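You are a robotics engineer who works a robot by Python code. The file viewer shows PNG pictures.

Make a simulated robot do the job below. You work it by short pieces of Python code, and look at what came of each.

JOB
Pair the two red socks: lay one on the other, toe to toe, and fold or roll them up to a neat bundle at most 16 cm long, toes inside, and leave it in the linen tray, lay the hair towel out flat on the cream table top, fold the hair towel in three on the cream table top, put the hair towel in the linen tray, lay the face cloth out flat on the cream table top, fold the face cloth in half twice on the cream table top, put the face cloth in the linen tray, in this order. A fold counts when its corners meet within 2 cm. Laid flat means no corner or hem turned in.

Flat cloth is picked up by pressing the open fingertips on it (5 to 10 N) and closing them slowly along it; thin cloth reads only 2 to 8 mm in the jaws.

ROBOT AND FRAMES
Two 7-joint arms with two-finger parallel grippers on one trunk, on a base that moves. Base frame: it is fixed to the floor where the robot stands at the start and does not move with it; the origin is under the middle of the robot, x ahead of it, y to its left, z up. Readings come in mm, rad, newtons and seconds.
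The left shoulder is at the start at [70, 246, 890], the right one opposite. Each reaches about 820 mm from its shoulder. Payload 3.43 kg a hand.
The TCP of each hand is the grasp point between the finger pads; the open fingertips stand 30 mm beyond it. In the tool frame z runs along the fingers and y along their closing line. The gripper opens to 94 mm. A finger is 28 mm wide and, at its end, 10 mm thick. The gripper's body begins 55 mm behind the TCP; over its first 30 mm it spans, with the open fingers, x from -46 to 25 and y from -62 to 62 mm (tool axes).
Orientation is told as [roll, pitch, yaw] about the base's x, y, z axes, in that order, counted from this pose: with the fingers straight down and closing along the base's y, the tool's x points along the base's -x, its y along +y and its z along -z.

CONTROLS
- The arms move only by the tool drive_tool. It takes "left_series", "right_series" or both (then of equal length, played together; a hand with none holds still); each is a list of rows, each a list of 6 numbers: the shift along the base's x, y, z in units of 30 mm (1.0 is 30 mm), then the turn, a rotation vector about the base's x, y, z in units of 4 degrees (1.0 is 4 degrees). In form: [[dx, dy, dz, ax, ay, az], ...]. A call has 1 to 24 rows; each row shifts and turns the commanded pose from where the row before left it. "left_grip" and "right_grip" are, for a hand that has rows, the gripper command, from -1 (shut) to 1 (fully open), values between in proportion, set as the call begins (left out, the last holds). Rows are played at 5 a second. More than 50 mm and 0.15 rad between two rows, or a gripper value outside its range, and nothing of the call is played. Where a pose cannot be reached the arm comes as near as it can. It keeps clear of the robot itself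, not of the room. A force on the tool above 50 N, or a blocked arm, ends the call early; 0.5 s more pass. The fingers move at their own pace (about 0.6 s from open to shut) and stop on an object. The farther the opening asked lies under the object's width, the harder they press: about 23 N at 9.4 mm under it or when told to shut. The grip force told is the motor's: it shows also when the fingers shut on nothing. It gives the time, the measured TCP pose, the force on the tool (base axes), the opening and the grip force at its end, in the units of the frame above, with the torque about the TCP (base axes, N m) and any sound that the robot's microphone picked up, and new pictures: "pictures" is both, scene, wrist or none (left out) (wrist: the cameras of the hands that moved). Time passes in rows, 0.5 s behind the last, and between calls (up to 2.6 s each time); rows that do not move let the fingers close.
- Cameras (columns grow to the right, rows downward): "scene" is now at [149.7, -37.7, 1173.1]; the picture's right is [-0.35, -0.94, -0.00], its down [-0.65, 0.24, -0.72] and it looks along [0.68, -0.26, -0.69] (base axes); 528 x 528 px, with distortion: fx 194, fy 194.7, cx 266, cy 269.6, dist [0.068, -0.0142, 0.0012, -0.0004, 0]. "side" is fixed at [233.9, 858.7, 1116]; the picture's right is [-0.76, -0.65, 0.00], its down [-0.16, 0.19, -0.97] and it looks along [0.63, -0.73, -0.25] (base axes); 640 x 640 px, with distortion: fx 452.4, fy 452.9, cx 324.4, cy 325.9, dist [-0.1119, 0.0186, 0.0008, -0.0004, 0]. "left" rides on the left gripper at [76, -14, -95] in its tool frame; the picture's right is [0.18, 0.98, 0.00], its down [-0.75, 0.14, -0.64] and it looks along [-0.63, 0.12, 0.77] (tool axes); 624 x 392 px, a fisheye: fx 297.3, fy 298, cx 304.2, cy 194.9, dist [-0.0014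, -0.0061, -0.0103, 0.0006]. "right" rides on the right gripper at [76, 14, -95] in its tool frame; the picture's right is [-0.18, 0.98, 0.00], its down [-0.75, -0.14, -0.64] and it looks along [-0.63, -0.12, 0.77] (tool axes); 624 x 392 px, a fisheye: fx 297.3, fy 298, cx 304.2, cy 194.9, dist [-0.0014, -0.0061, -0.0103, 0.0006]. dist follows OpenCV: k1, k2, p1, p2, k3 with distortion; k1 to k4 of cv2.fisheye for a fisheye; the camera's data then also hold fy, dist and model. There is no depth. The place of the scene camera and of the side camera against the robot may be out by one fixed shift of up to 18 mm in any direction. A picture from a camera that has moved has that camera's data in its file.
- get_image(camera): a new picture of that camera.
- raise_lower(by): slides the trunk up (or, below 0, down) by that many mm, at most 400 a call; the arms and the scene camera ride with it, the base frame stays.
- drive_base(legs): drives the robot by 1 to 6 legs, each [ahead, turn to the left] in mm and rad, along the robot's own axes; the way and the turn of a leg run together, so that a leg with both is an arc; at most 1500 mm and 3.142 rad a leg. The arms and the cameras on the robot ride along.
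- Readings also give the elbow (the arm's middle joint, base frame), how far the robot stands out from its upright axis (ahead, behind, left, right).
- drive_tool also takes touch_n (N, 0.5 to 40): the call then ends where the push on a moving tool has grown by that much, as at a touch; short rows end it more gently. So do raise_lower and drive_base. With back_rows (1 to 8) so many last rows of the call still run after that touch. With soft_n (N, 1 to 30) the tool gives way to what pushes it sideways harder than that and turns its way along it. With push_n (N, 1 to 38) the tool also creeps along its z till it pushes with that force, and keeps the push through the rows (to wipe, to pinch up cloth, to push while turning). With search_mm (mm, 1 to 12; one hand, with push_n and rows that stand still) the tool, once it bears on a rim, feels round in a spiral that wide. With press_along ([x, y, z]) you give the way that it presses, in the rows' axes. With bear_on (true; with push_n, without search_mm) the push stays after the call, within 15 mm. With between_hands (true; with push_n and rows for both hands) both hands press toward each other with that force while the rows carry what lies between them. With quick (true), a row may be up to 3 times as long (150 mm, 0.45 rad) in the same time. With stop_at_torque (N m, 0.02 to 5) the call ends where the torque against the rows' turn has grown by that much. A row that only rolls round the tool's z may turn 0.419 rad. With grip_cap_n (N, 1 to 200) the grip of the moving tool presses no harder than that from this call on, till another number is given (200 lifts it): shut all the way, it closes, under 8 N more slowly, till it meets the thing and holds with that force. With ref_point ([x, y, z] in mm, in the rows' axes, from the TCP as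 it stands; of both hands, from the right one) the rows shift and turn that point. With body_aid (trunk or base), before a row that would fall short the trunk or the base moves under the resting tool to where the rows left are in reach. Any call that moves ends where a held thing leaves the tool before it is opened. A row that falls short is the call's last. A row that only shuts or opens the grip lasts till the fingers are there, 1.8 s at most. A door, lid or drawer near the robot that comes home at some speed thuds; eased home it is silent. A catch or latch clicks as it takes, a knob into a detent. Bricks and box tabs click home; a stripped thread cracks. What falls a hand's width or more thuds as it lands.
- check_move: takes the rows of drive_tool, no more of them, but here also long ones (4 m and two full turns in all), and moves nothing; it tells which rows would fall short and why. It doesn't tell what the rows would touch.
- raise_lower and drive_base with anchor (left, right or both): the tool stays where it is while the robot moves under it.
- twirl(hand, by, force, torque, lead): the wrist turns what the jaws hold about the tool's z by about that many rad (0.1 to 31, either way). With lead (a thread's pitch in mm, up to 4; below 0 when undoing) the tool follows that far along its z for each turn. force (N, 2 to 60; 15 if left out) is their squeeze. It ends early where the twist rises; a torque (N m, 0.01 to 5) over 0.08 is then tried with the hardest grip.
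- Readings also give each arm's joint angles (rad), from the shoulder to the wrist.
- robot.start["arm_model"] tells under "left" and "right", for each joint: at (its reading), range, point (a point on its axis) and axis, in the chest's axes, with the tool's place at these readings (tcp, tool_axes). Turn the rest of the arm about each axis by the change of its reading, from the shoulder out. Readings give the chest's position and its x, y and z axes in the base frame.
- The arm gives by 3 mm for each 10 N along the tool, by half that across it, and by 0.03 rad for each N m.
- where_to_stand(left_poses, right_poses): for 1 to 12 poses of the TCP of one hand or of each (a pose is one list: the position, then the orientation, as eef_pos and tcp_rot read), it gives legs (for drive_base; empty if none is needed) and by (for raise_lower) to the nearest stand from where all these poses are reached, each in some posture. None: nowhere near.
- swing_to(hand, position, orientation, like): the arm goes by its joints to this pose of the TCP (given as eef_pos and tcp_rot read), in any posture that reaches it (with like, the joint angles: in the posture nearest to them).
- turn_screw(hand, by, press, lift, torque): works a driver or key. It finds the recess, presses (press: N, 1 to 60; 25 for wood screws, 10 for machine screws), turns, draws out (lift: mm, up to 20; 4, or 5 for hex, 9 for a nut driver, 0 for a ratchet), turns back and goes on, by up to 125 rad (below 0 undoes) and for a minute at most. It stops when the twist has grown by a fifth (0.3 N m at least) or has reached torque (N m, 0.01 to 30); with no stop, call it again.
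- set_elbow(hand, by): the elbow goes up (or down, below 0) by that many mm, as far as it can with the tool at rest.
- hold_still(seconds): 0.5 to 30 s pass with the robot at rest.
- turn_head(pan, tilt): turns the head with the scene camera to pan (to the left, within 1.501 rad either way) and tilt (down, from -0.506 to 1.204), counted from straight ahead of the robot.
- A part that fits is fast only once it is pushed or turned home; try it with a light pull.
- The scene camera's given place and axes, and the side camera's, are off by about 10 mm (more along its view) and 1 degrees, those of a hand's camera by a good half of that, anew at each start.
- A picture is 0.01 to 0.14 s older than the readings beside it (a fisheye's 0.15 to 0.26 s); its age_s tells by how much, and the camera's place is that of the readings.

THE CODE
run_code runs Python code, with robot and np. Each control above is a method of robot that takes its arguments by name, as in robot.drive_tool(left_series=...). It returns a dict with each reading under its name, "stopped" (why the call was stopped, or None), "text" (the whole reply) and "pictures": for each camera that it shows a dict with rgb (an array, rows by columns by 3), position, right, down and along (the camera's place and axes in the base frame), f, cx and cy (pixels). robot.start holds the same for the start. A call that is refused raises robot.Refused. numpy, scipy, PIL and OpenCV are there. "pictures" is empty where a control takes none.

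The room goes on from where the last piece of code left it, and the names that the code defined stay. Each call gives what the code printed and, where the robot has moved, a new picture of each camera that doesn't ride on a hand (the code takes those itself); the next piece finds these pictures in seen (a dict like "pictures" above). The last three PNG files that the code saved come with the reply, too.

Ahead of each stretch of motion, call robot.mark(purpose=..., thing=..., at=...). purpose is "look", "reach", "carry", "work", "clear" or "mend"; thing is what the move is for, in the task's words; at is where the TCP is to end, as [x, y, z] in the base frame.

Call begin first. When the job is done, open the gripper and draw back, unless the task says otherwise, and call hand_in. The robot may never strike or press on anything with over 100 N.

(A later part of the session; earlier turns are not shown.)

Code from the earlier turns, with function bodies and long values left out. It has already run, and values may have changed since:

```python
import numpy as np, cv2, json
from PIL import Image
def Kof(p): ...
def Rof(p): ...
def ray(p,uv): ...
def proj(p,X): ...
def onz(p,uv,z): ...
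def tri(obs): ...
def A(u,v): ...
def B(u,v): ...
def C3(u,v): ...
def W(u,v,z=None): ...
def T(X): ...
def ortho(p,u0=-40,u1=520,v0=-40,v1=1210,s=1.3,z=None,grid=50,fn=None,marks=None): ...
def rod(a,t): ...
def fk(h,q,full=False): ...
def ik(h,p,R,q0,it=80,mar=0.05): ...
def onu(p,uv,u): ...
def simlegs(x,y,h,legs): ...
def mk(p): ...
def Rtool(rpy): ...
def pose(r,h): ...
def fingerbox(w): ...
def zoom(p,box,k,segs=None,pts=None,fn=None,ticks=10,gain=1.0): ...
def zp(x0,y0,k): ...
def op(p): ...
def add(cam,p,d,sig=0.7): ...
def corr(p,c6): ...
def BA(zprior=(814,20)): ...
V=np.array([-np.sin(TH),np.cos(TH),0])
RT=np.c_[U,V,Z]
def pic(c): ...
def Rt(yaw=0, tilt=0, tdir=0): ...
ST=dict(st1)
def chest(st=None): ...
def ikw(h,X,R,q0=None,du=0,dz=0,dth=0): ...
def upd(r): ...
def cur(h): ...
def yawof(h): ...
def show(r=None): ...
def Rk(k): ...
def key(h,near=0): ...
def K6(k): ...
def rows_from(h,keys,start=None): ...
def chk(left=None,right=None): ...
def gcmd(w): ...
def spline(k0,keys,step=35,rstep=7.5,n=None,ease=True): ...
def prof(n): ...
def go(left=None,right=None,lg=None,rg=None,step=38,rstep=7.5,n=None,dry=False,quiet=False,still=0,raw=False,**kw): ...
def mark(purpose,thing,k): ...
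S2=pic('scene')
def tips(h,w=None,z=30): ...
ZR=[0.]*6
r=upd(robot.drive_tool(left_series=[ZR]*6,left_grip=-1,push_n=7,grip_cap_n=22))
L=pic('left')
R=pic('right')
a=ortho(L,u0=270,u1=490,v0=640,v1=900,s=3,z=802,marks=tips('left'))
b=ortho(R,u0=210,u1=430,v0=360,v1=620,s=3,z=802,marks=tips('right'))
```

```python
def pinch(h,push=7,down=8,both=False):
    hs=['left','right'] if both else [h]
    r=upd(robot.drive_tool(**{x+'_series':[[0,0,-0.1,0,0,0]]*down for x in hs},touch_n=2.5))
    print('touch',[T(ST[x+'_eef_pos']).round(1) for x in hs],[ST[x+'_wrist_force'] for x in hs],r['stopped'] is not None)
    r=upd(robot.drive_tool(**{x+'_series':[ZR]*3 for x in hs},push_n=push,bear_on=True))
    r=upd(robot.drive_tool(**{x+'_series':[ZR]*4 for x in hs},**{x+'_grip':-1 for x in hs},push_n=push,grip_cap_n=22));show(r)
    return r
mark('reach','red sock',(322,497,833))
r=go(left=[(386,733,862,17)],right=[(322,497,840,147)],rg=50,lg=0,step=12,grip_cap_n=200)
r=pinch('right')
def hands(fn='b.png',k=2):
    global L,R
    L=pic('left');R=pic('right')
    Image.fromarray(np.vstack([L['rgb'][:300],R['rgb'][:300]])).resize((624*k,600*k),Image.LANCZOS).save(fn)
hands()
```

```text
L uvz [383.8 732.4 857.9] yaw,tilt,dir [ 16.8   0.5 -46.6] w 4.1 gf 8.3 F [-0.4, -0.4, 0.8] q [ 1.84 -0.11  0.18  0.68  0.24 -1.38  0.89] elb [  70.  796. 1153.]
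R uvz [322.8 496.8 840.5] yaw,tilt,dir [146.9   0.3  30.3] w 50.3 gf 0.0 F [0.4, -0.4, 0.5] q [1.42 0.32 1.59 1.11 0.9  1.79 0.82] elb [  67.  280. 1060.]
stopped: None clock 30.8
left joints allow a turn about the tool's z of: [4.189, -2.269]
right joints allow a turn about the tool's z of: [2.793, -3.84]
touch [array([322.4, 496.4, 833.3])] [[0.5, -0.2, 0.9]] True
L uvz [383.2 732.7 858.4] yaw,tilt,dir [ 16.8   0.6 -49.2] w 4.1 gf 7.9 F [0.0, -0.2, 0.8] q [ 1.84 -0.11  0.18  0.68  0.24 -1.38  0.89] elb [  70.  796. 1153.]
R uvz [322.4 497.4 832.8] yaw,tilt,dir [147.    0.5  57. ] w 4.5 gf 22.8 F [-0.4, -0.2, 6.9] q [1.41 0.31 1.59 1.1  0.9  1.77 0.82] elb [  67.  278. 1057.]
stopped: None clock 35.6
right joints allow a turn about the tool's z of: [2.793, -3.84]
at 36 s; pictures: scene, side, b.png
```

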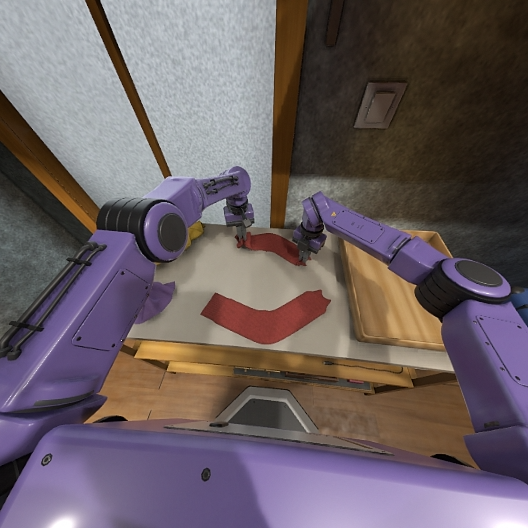

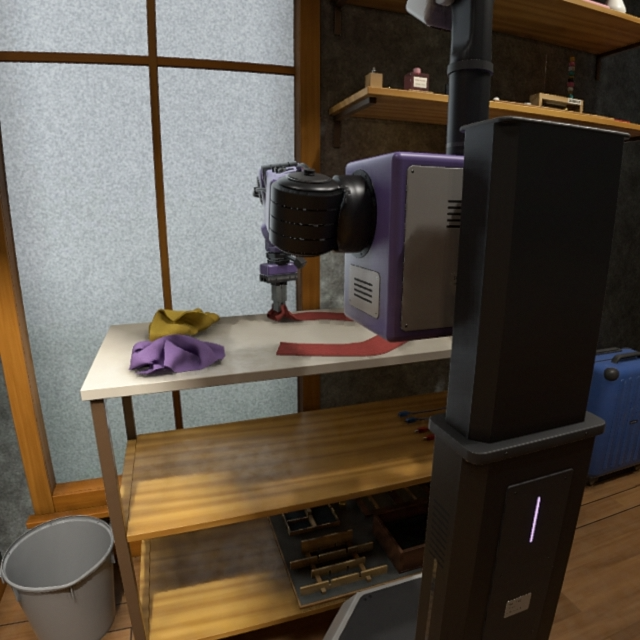

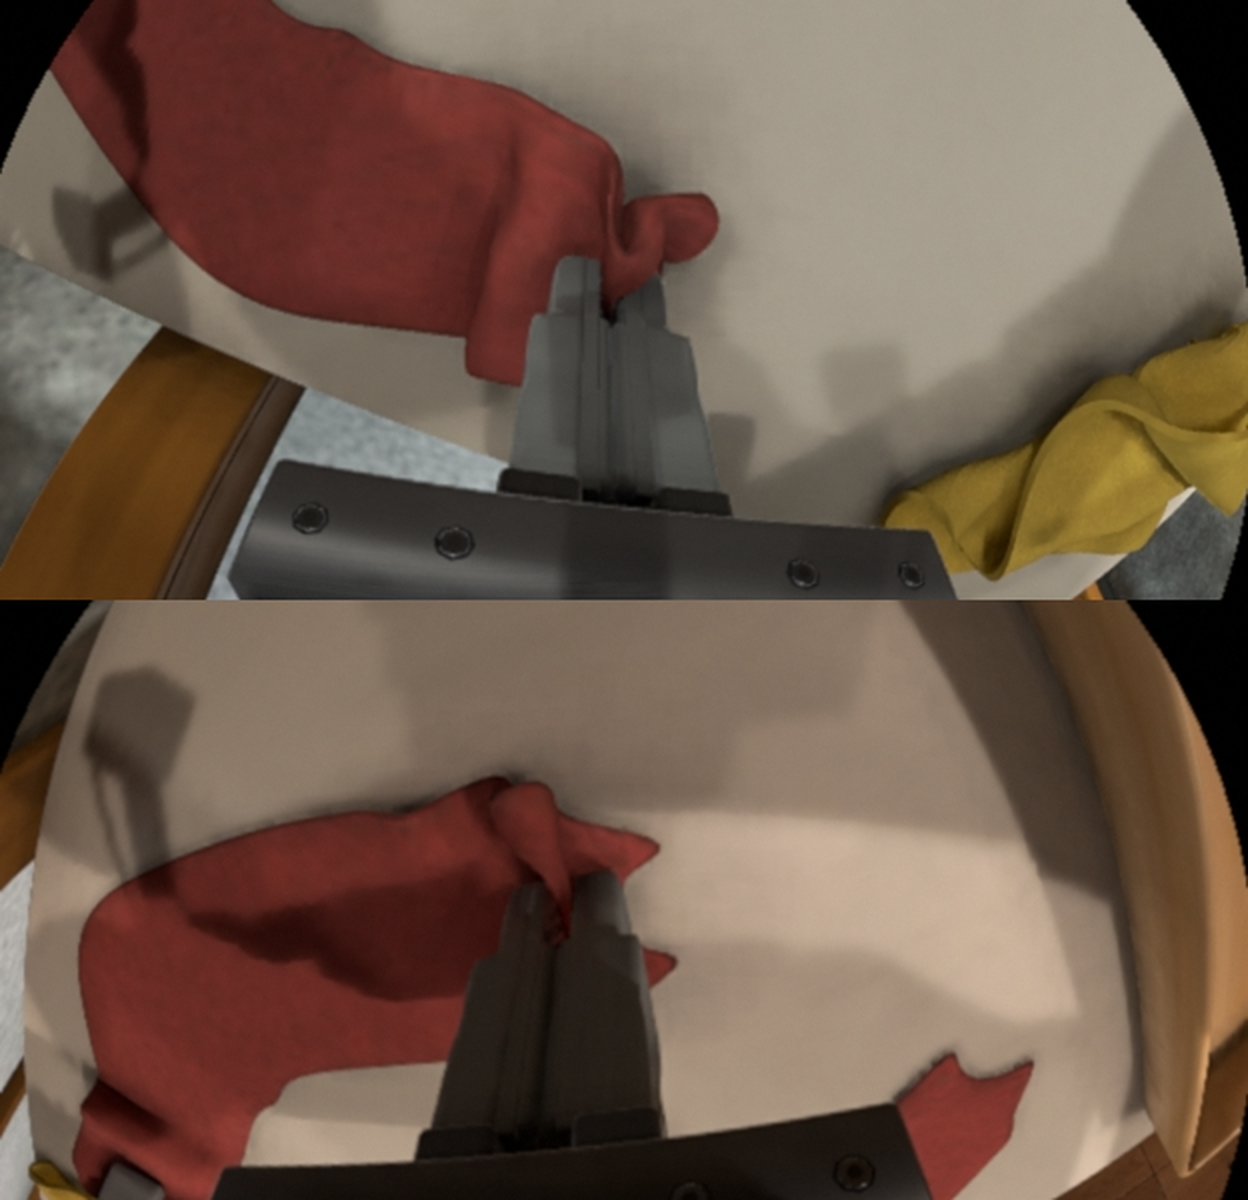

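```python
Lk=[(360,728,940,25),(290,722,995,60),(170,720,1000,120),(75,724,985,161)]
Rk_=[(312,500,930,142),(262,503,995,114),(175,503,1000,68),(105,497,985,35)]
r=go(left=Lk,right=Rk_,dry=True)
if r.get('every row is in reach') or 'every row' in r['text']:
    mark('carry','red sock',(95,730,835))
    r=go(left=Lk,right=Rk_,step=25,rstep=7)
hands()
```

```text
23 rows: left hand would fall short: row 20, 21, 22, 23 (row 20: joint 1, 7 at its end (1 is at the shoulder); short by 14.0 mm and 0.087 rad; another posture of the arm reaches the last pose; with body_aid the robot looks for a place from which the rows are in reach)
at 36 s; pictures: scene, side, b.png
```

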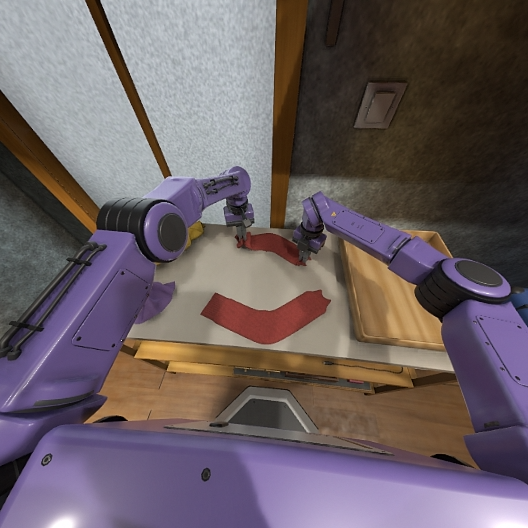

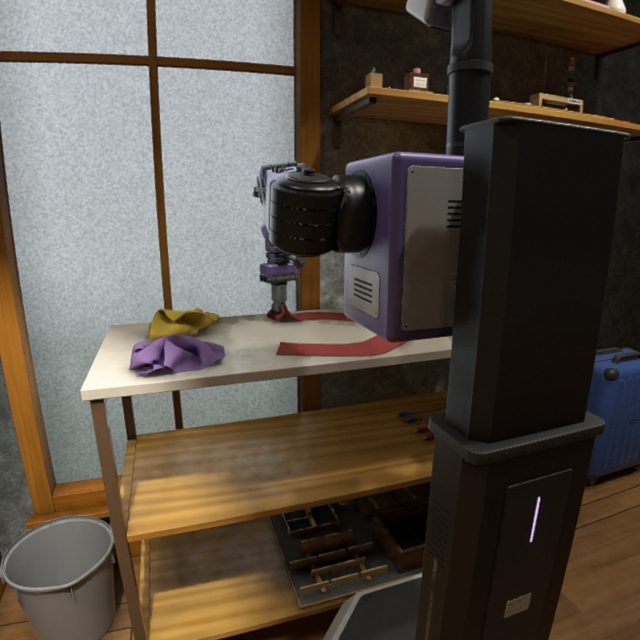

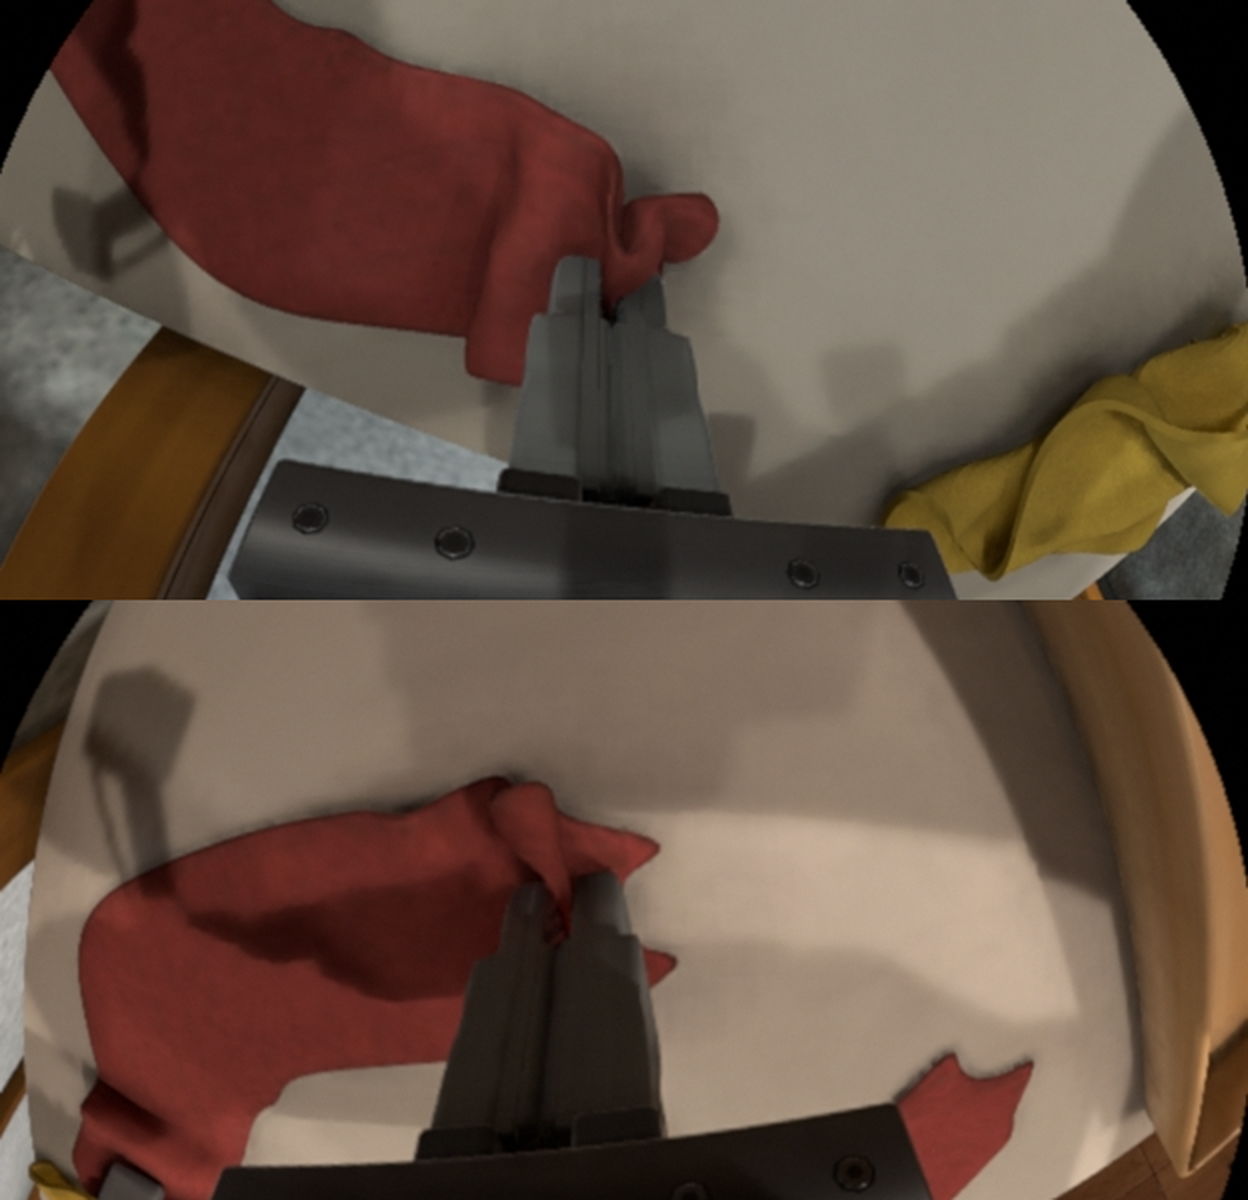

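```python
for zz,yy,uu in ((965,145,80),(950,150,80),(965,140,70)):
    Lk=[(360,728,930,25),(290,722,zz+5,60),(180,720,zz+10,112),(uu,724,zz,yy),(85,728,880,yy+5),(95,730,838,155)]
    print(zz,yy,uu);r=chk(left=Lk)
```

```text
965 145 80
left hand would fall short: row 4 (row 4: joint 1, 7 at its end (1 is at the shoulder); short by 18.0 mm and 0.105 rad; another posture of the arm reaches the last pose; with body_aid the robot looks for a place from which the rows are in reach)
950 150 80
left hand would fall short: row 4 (row 4: joint 1, 7 at its end (1 is at the shoulder); short by 11.0 mm and 0.07 rad; another posture of the arm reaches the last pose; with body_aid the robot looks for a place from which the rows are in reach)
965 140 70
left hand would fall short: row 4 (row 4: joint 1, 7 at its end (1 is at the shoulder); short by 21.0 mm and 0.087 rad; another posture of the arm reaches the last pose; with body_aid the robot looks for a place from which the rows are in reach)
at 36 s; pictures: scene, side
```

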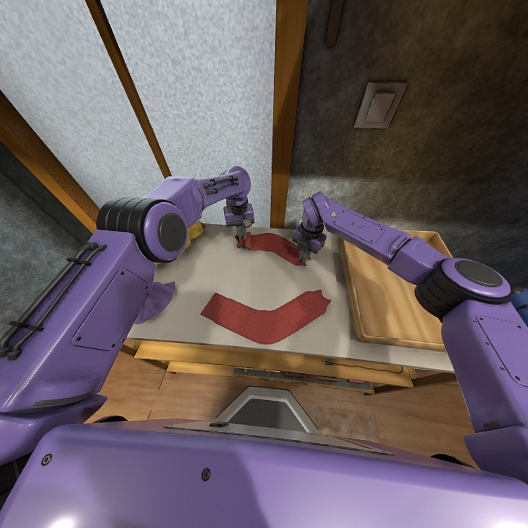

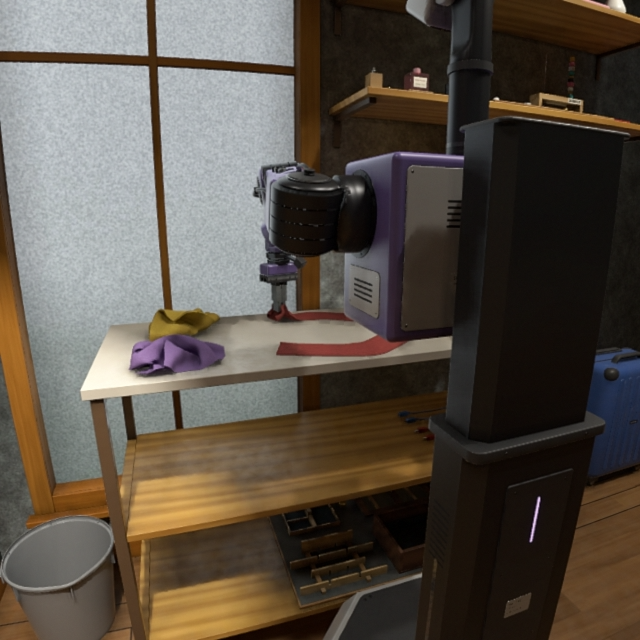

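```python
Lk=[(345,727,985,28),(280,722,995,62),(170,720,995,120),(75,724,980,158)]
Rk_=[(305,500,975,140),(255,503,995,112),(175,503,995,68),(105,497,980,36)]
dn=lambda ks,d:[(k[0],k[1],k[2]-d)+tuple(k[3:]) for k in ks]
r=chk(left=dn(Lk+[(85,728,900,160),(95,730,838,160)],110),right=dn(Rk_+[(125,490,900,35),(136,488,838,35)],110))
if 'every row' in r['text']:
    mark('carry','red sock',(95,730,835))
    r=upd(robot.raise_lower(by=110));show(r)
    r=go(left=Lk,right=Rk_,step=25,rstep=7)
    hands()
```

```text
every row is in reach
L uvz [385.4 732.  967.6] yaw,tilt,dir [ 16.8   0.6 -49.2] w 4.1 gf 8.0 F [-0.6, -0.5, -0.3] q [ 1.83 -0.11  0.18  0.67  0.24 -1.38  0.89] elb [  72.  796. 1261.]
R uvz [323.1 497.4 937.3] yaw,tilt,dir [1.47e+02 1.00e-01 5.70e+01] w 4.5 gf 23.0 F [0.2, -0.1, 0.1] q [1.4  0.31 1.6  1.09 0.89 1.77 0.82] elb [  66.  283. 1164.]
stopped: None clock 37.6
L uvz [ 75.  726.7 981.4] yaw,tilt,dir [ 1.581e+02  1.000e-01 -8.530e+01] w 4.1 gf 8.2 F [-0.4, -0.4, 0.9] q [ 2.8  -0.31  0.29  2.3   0.57 -0.53  2.88] elb [ -99.  738. 1460.]
R uvz [104.1 497.3 981.3] yaw,tilt,dir [35.9  0.1 35.9] w 4.2 gf 22.9 F [-0.1, 0.4, 0.6] q [1.05 0.66 1.96 2.13 0.41 2.3  3.02] elb [   3.  185. 1101.]
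stopped: None clock 42.9
left joints allow a turn about the tool's z of: [6.283, 0.0]
right joints allow a turn about the tool's z of: [0.524, -6.283]
at 43 s; pictures: scene, side, b.png
```

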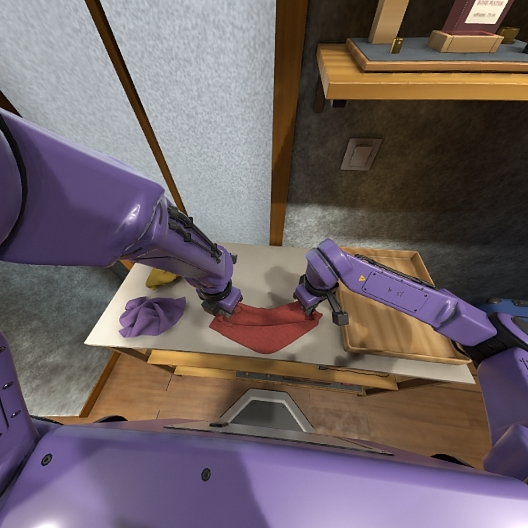

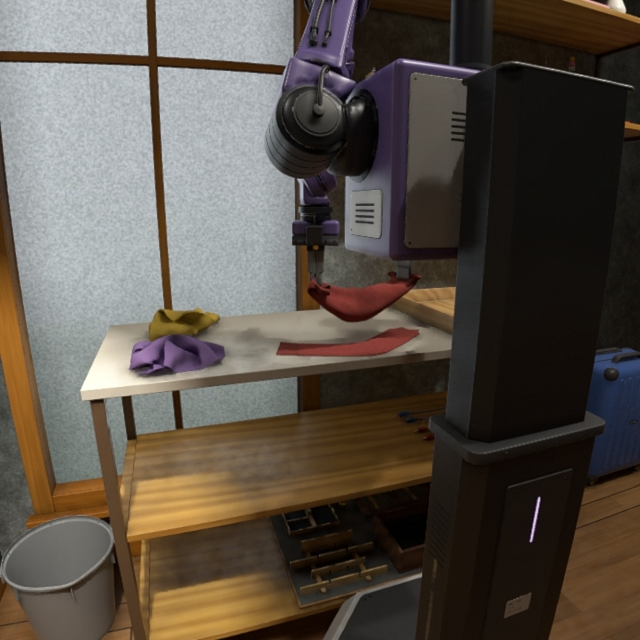

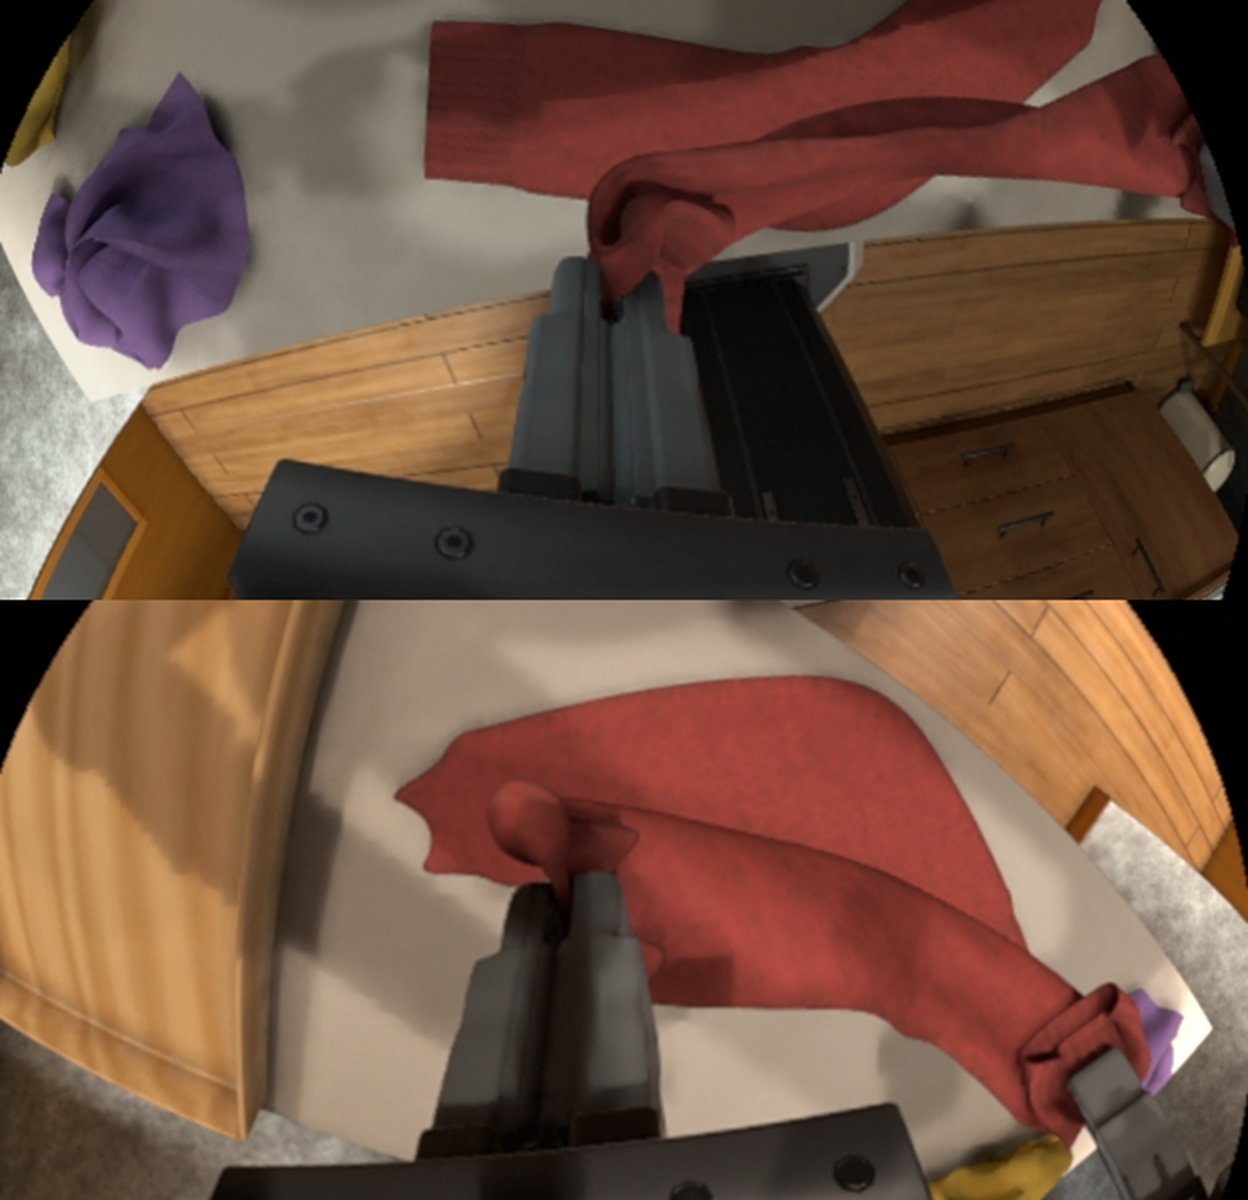

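```python
S=pic('scene');D=pic('side')
a=zoom(D,(270,240,440,370),6,gain=1.3);b=zoom(S,(190,270,360,370),6,gain=1.3)
Image.fromarray(np.vstack([a,b])).save('a.png')
for vv in (590,610,630): 
    d=ray(D,[(352,321)]);t=(vv-T(D['position'])[1])/(d@V);print(T(D['position']+d*t[:,None]).round())
```

```text
[[191. 590. 831.]]
[[143. 610. 844.]]
[[ 95. 630. 857.]]
at 43 s; pictures: a.png
```

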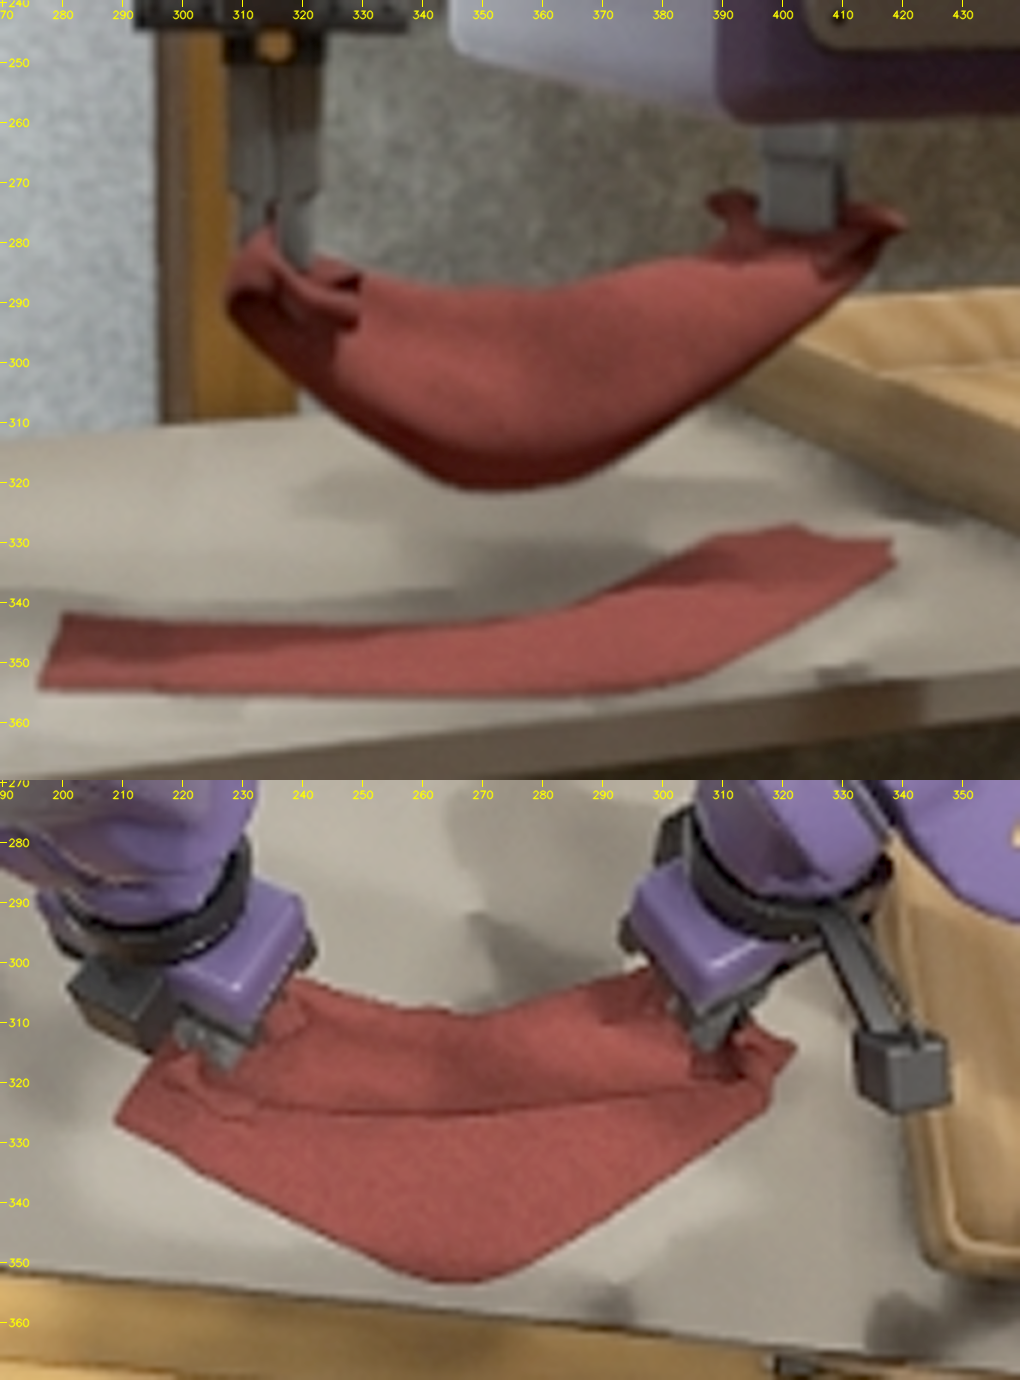

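```python
def tip(u,v,z,yaw=0,tu=0,tv=0):
    k=np.array([u,v,z,yaw,tu,tv],float);zt=RT.T@Rk(k)[:,2];k[:3]-=30*zt;return k
def tipof(h):
    t,Rr=cur(h);return T(t+30*Rr[:,2])
def both_c(uc,z,t=0,half=120.5,vc=609):
    dl=np.array([-0.167,0.986])*half
    return tip(uc+dl[0],vc+dl[1],z,158,-0.32*t,-0.946*t),tip(uc-dl[0],vc-dl[1],z,36,-0.575*t,0.82*t)
path=[both_c(10,955),both_c(-50,915),both_c(-40,893),both_c(30,893),both_c(60,890,5),both_c(85,878,12),both_c(105,850,22),both_c(115.5,818,30,122)]
r=chk(left=[p[0] for p in path],right=[p[1] for p in path])
```

```text
left hand would fall short: row 1, 2, 3, 4 (row 1: joint 1, 4 at its end (1 is at the shoulder); short by 22.0 mm and 0.0 rad; another posture of the arm reaches the last pose; with body_aid the robot looks for a place from which the rows are in reach)
right hand would fall short: row 2 (row 2: joint 4, 7 at its end (1 is at the shoulder); short by 7.0 mm and 0.0 rad; another posture of the arm reaches the last pose; with body_aid the robot looks for a place from which the rows are in reach)
at 43 s; pictures: scene, side
```

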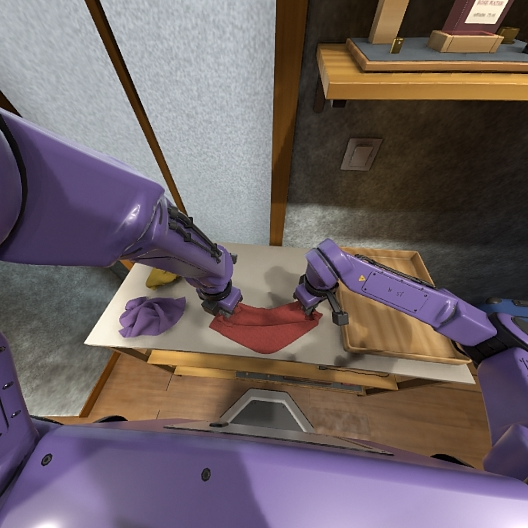

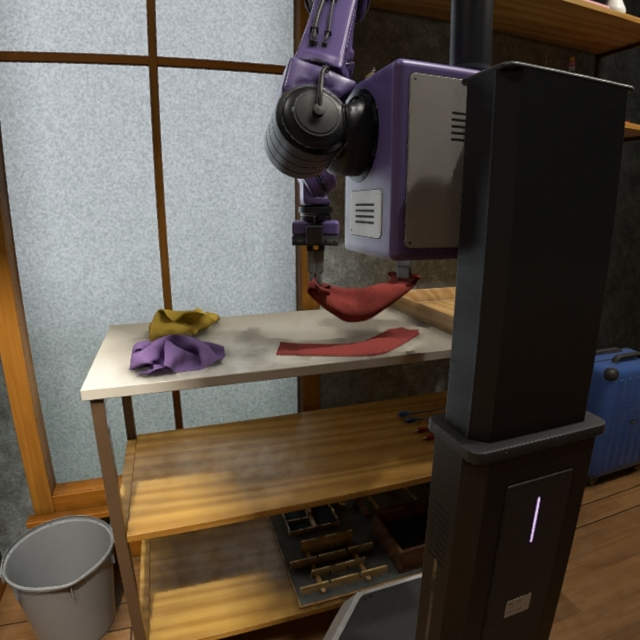

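```python
def both_c(uc,z,t=0,tu=0,half=120.5,vc=609,yl=156):
    dl=np.array([-0.167,0.986])*half
    return tip(uc+dl[0],vc+dl[1],z,yl,-0.32*t+tu,-0.946*t),tip(uc-dl[0],vc-dl[1],z,38,-0.575*t+tu,0.82*t)
path=[both_c(10,950,0,-18),both_c(-50,920,0,-28),both_c(-40,893,0,-25),both_c(30,893,0,-12),both_c(60,890,5,-6),both_c(85,878,12),both_c(105,850,22),both_c(115.5,818,30,0,122,yl=160)]
r=chk(left=[p[0] for p in path],right=[p[1] for p in path])
if 'every row' in r['text']:
    mark('carry','red sock',path[-1][0])
    r=go(left=[p[0] for p in path[:2]],right=[p[1] for p in path[:2]],step=22)
    hands();S=pic('scene');D=pic('side')
    a=zoom(D,(290,260,460,390),6,gain=1.3);b=zoom(S,(190,310,360,410),6,gain=1.3)
    Image.fromarray(np.vstack([a,b])).save('a.png')
```

```text
every row is in reach
L uvz [-56.8 727.5 945.9] yaw,tilt,dir [ 156.    27.9 -179.8] w 4.1 gf 8.3 F [-0.2, 0.4, 0.1] q [ 2.63 -0.28  0.34  2.4   0.62 -0.78  2.94] elb [ -55.  746. 1436.]
R uvz [-15.6 488.8 947. ] yaw,tilt,dir [ 37.7  27.8 179.6] w 4.2 gf 23.1 F [0.0, 1.1, -0.1] q [0.81 0.7  1.99 2.2  0.62 2.41 3.02] elb [ -32.  176. 1054.]
stopped: None clock 45.1
left joints allow a turn about the tool's z of: [6.283, 0.0]
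right joints allow a turn about the tool's z of: [0.349, -6.283]
at 45 s; pictures: scene, side, b.png, a.png
```

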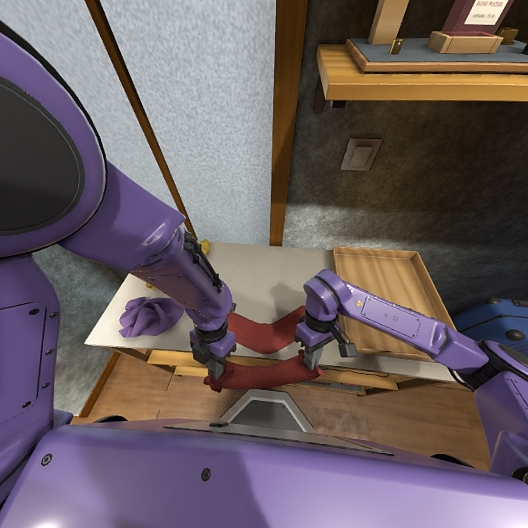

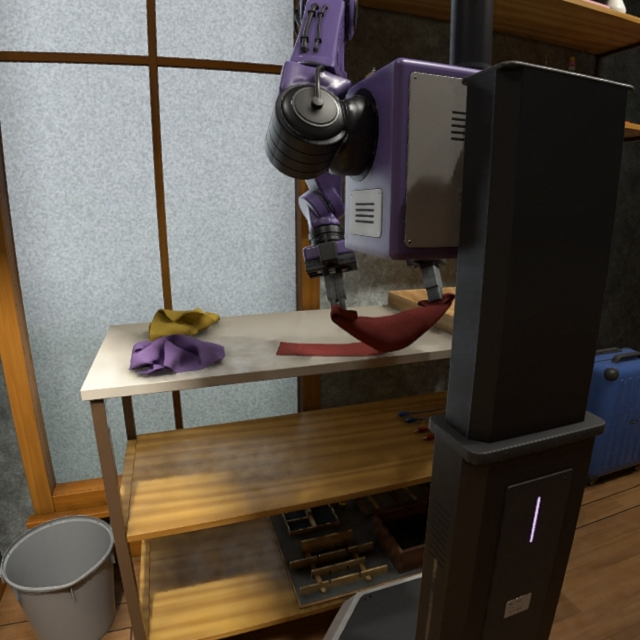

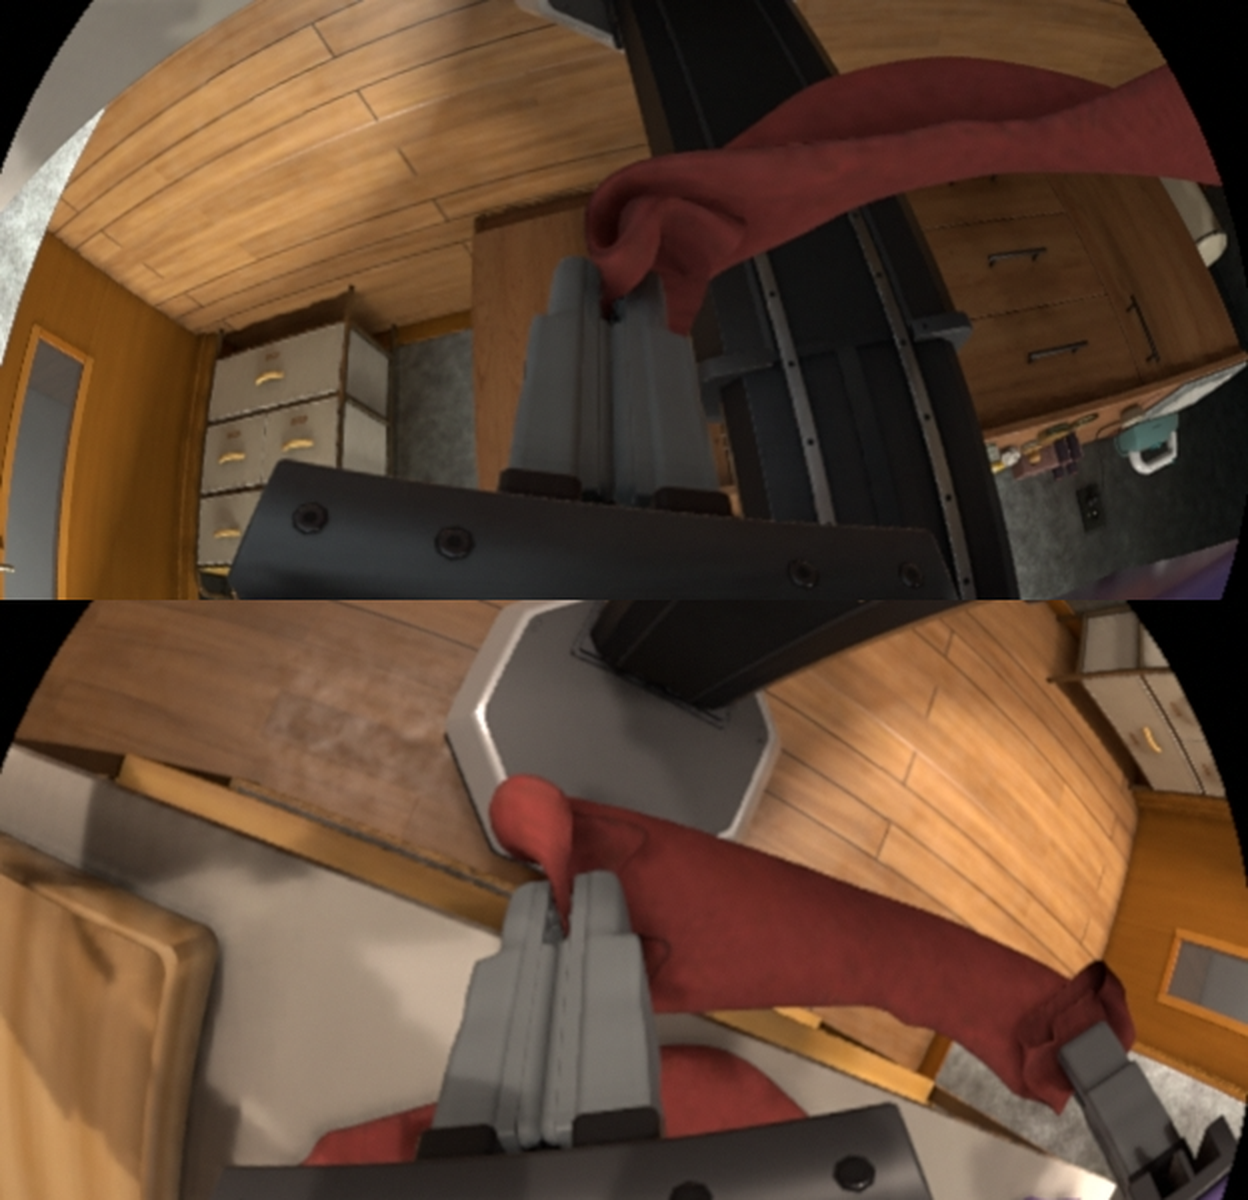

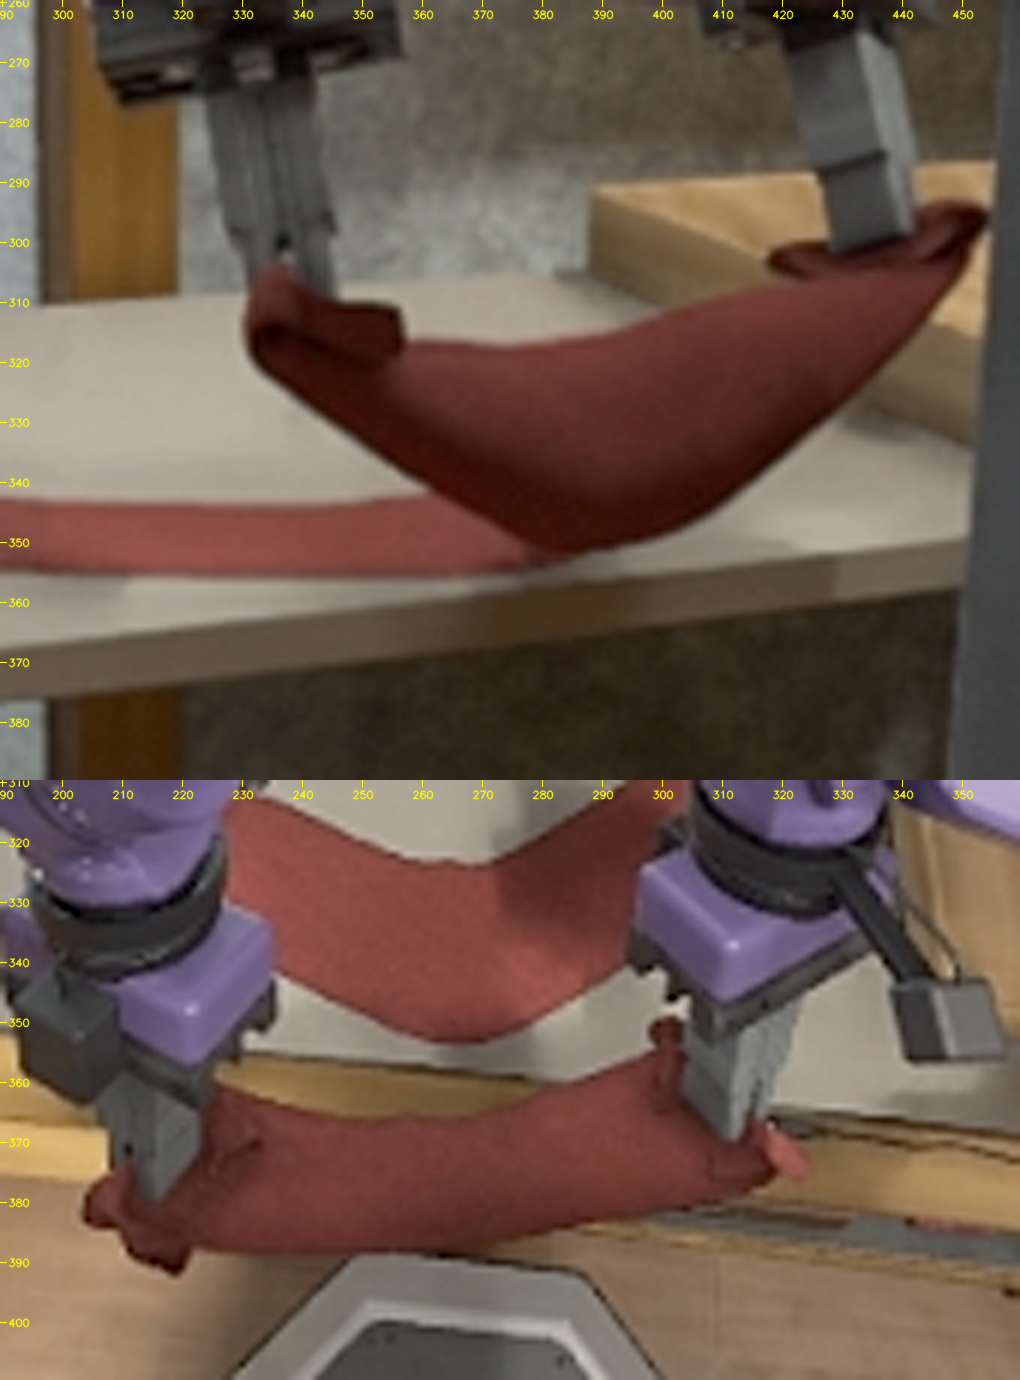

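```python
path=[both_c(-48,884,0,-27),both_c(-10,880,0,-20),both_c(35,880,0,-11),both_c(65,879,5,-5),both_c(88,870,12),both_c(106,846,22),both_c(115.5,818,30,0,122,yl=160)]
r=go(left=[p[0] for p in path],right=[p[1] for p in path],step=14,rstep=5)
hands();S=pic('scene');D=pic('side')
ortho(S,u0=-20,u1=260,v0=380,v1=850,s=2.5,z=804,fn='a.png')
zoom(D,(260,290,430,370),7,gain=1.3,fn='c.png');
```

```text
L uvz [ 99.6 742.7 843. ] yaw,tilt,dir [ 160.1   29.9 -108.5] w 4.0 gf 8.3 F [1.4, -0.7, 0.1] q [ 2.06  0.35  0.21  1.95  0.39 -0.44  2.47] elb [  41.  926. 1318.]
R uvz [146.5 477.4 843.9] yaw,tilt,dir [ 38.6  30.  125.3] w 4.2 gf 22.6 F [0.0, 0.3, 1.0] q [0.57 0.62 2.28 1.66 0.74 1.88 2.61] elb [ -59.  188. 1017.]
stopped: None clock 49.8
left joints allow a turn about the tool's z of: [6.283, -0.873]
right joints allow a turn about the tool's z of: [0.524, -5.76]
at 50 s; pictures: scene, side, b.png, a.png, c.png
```

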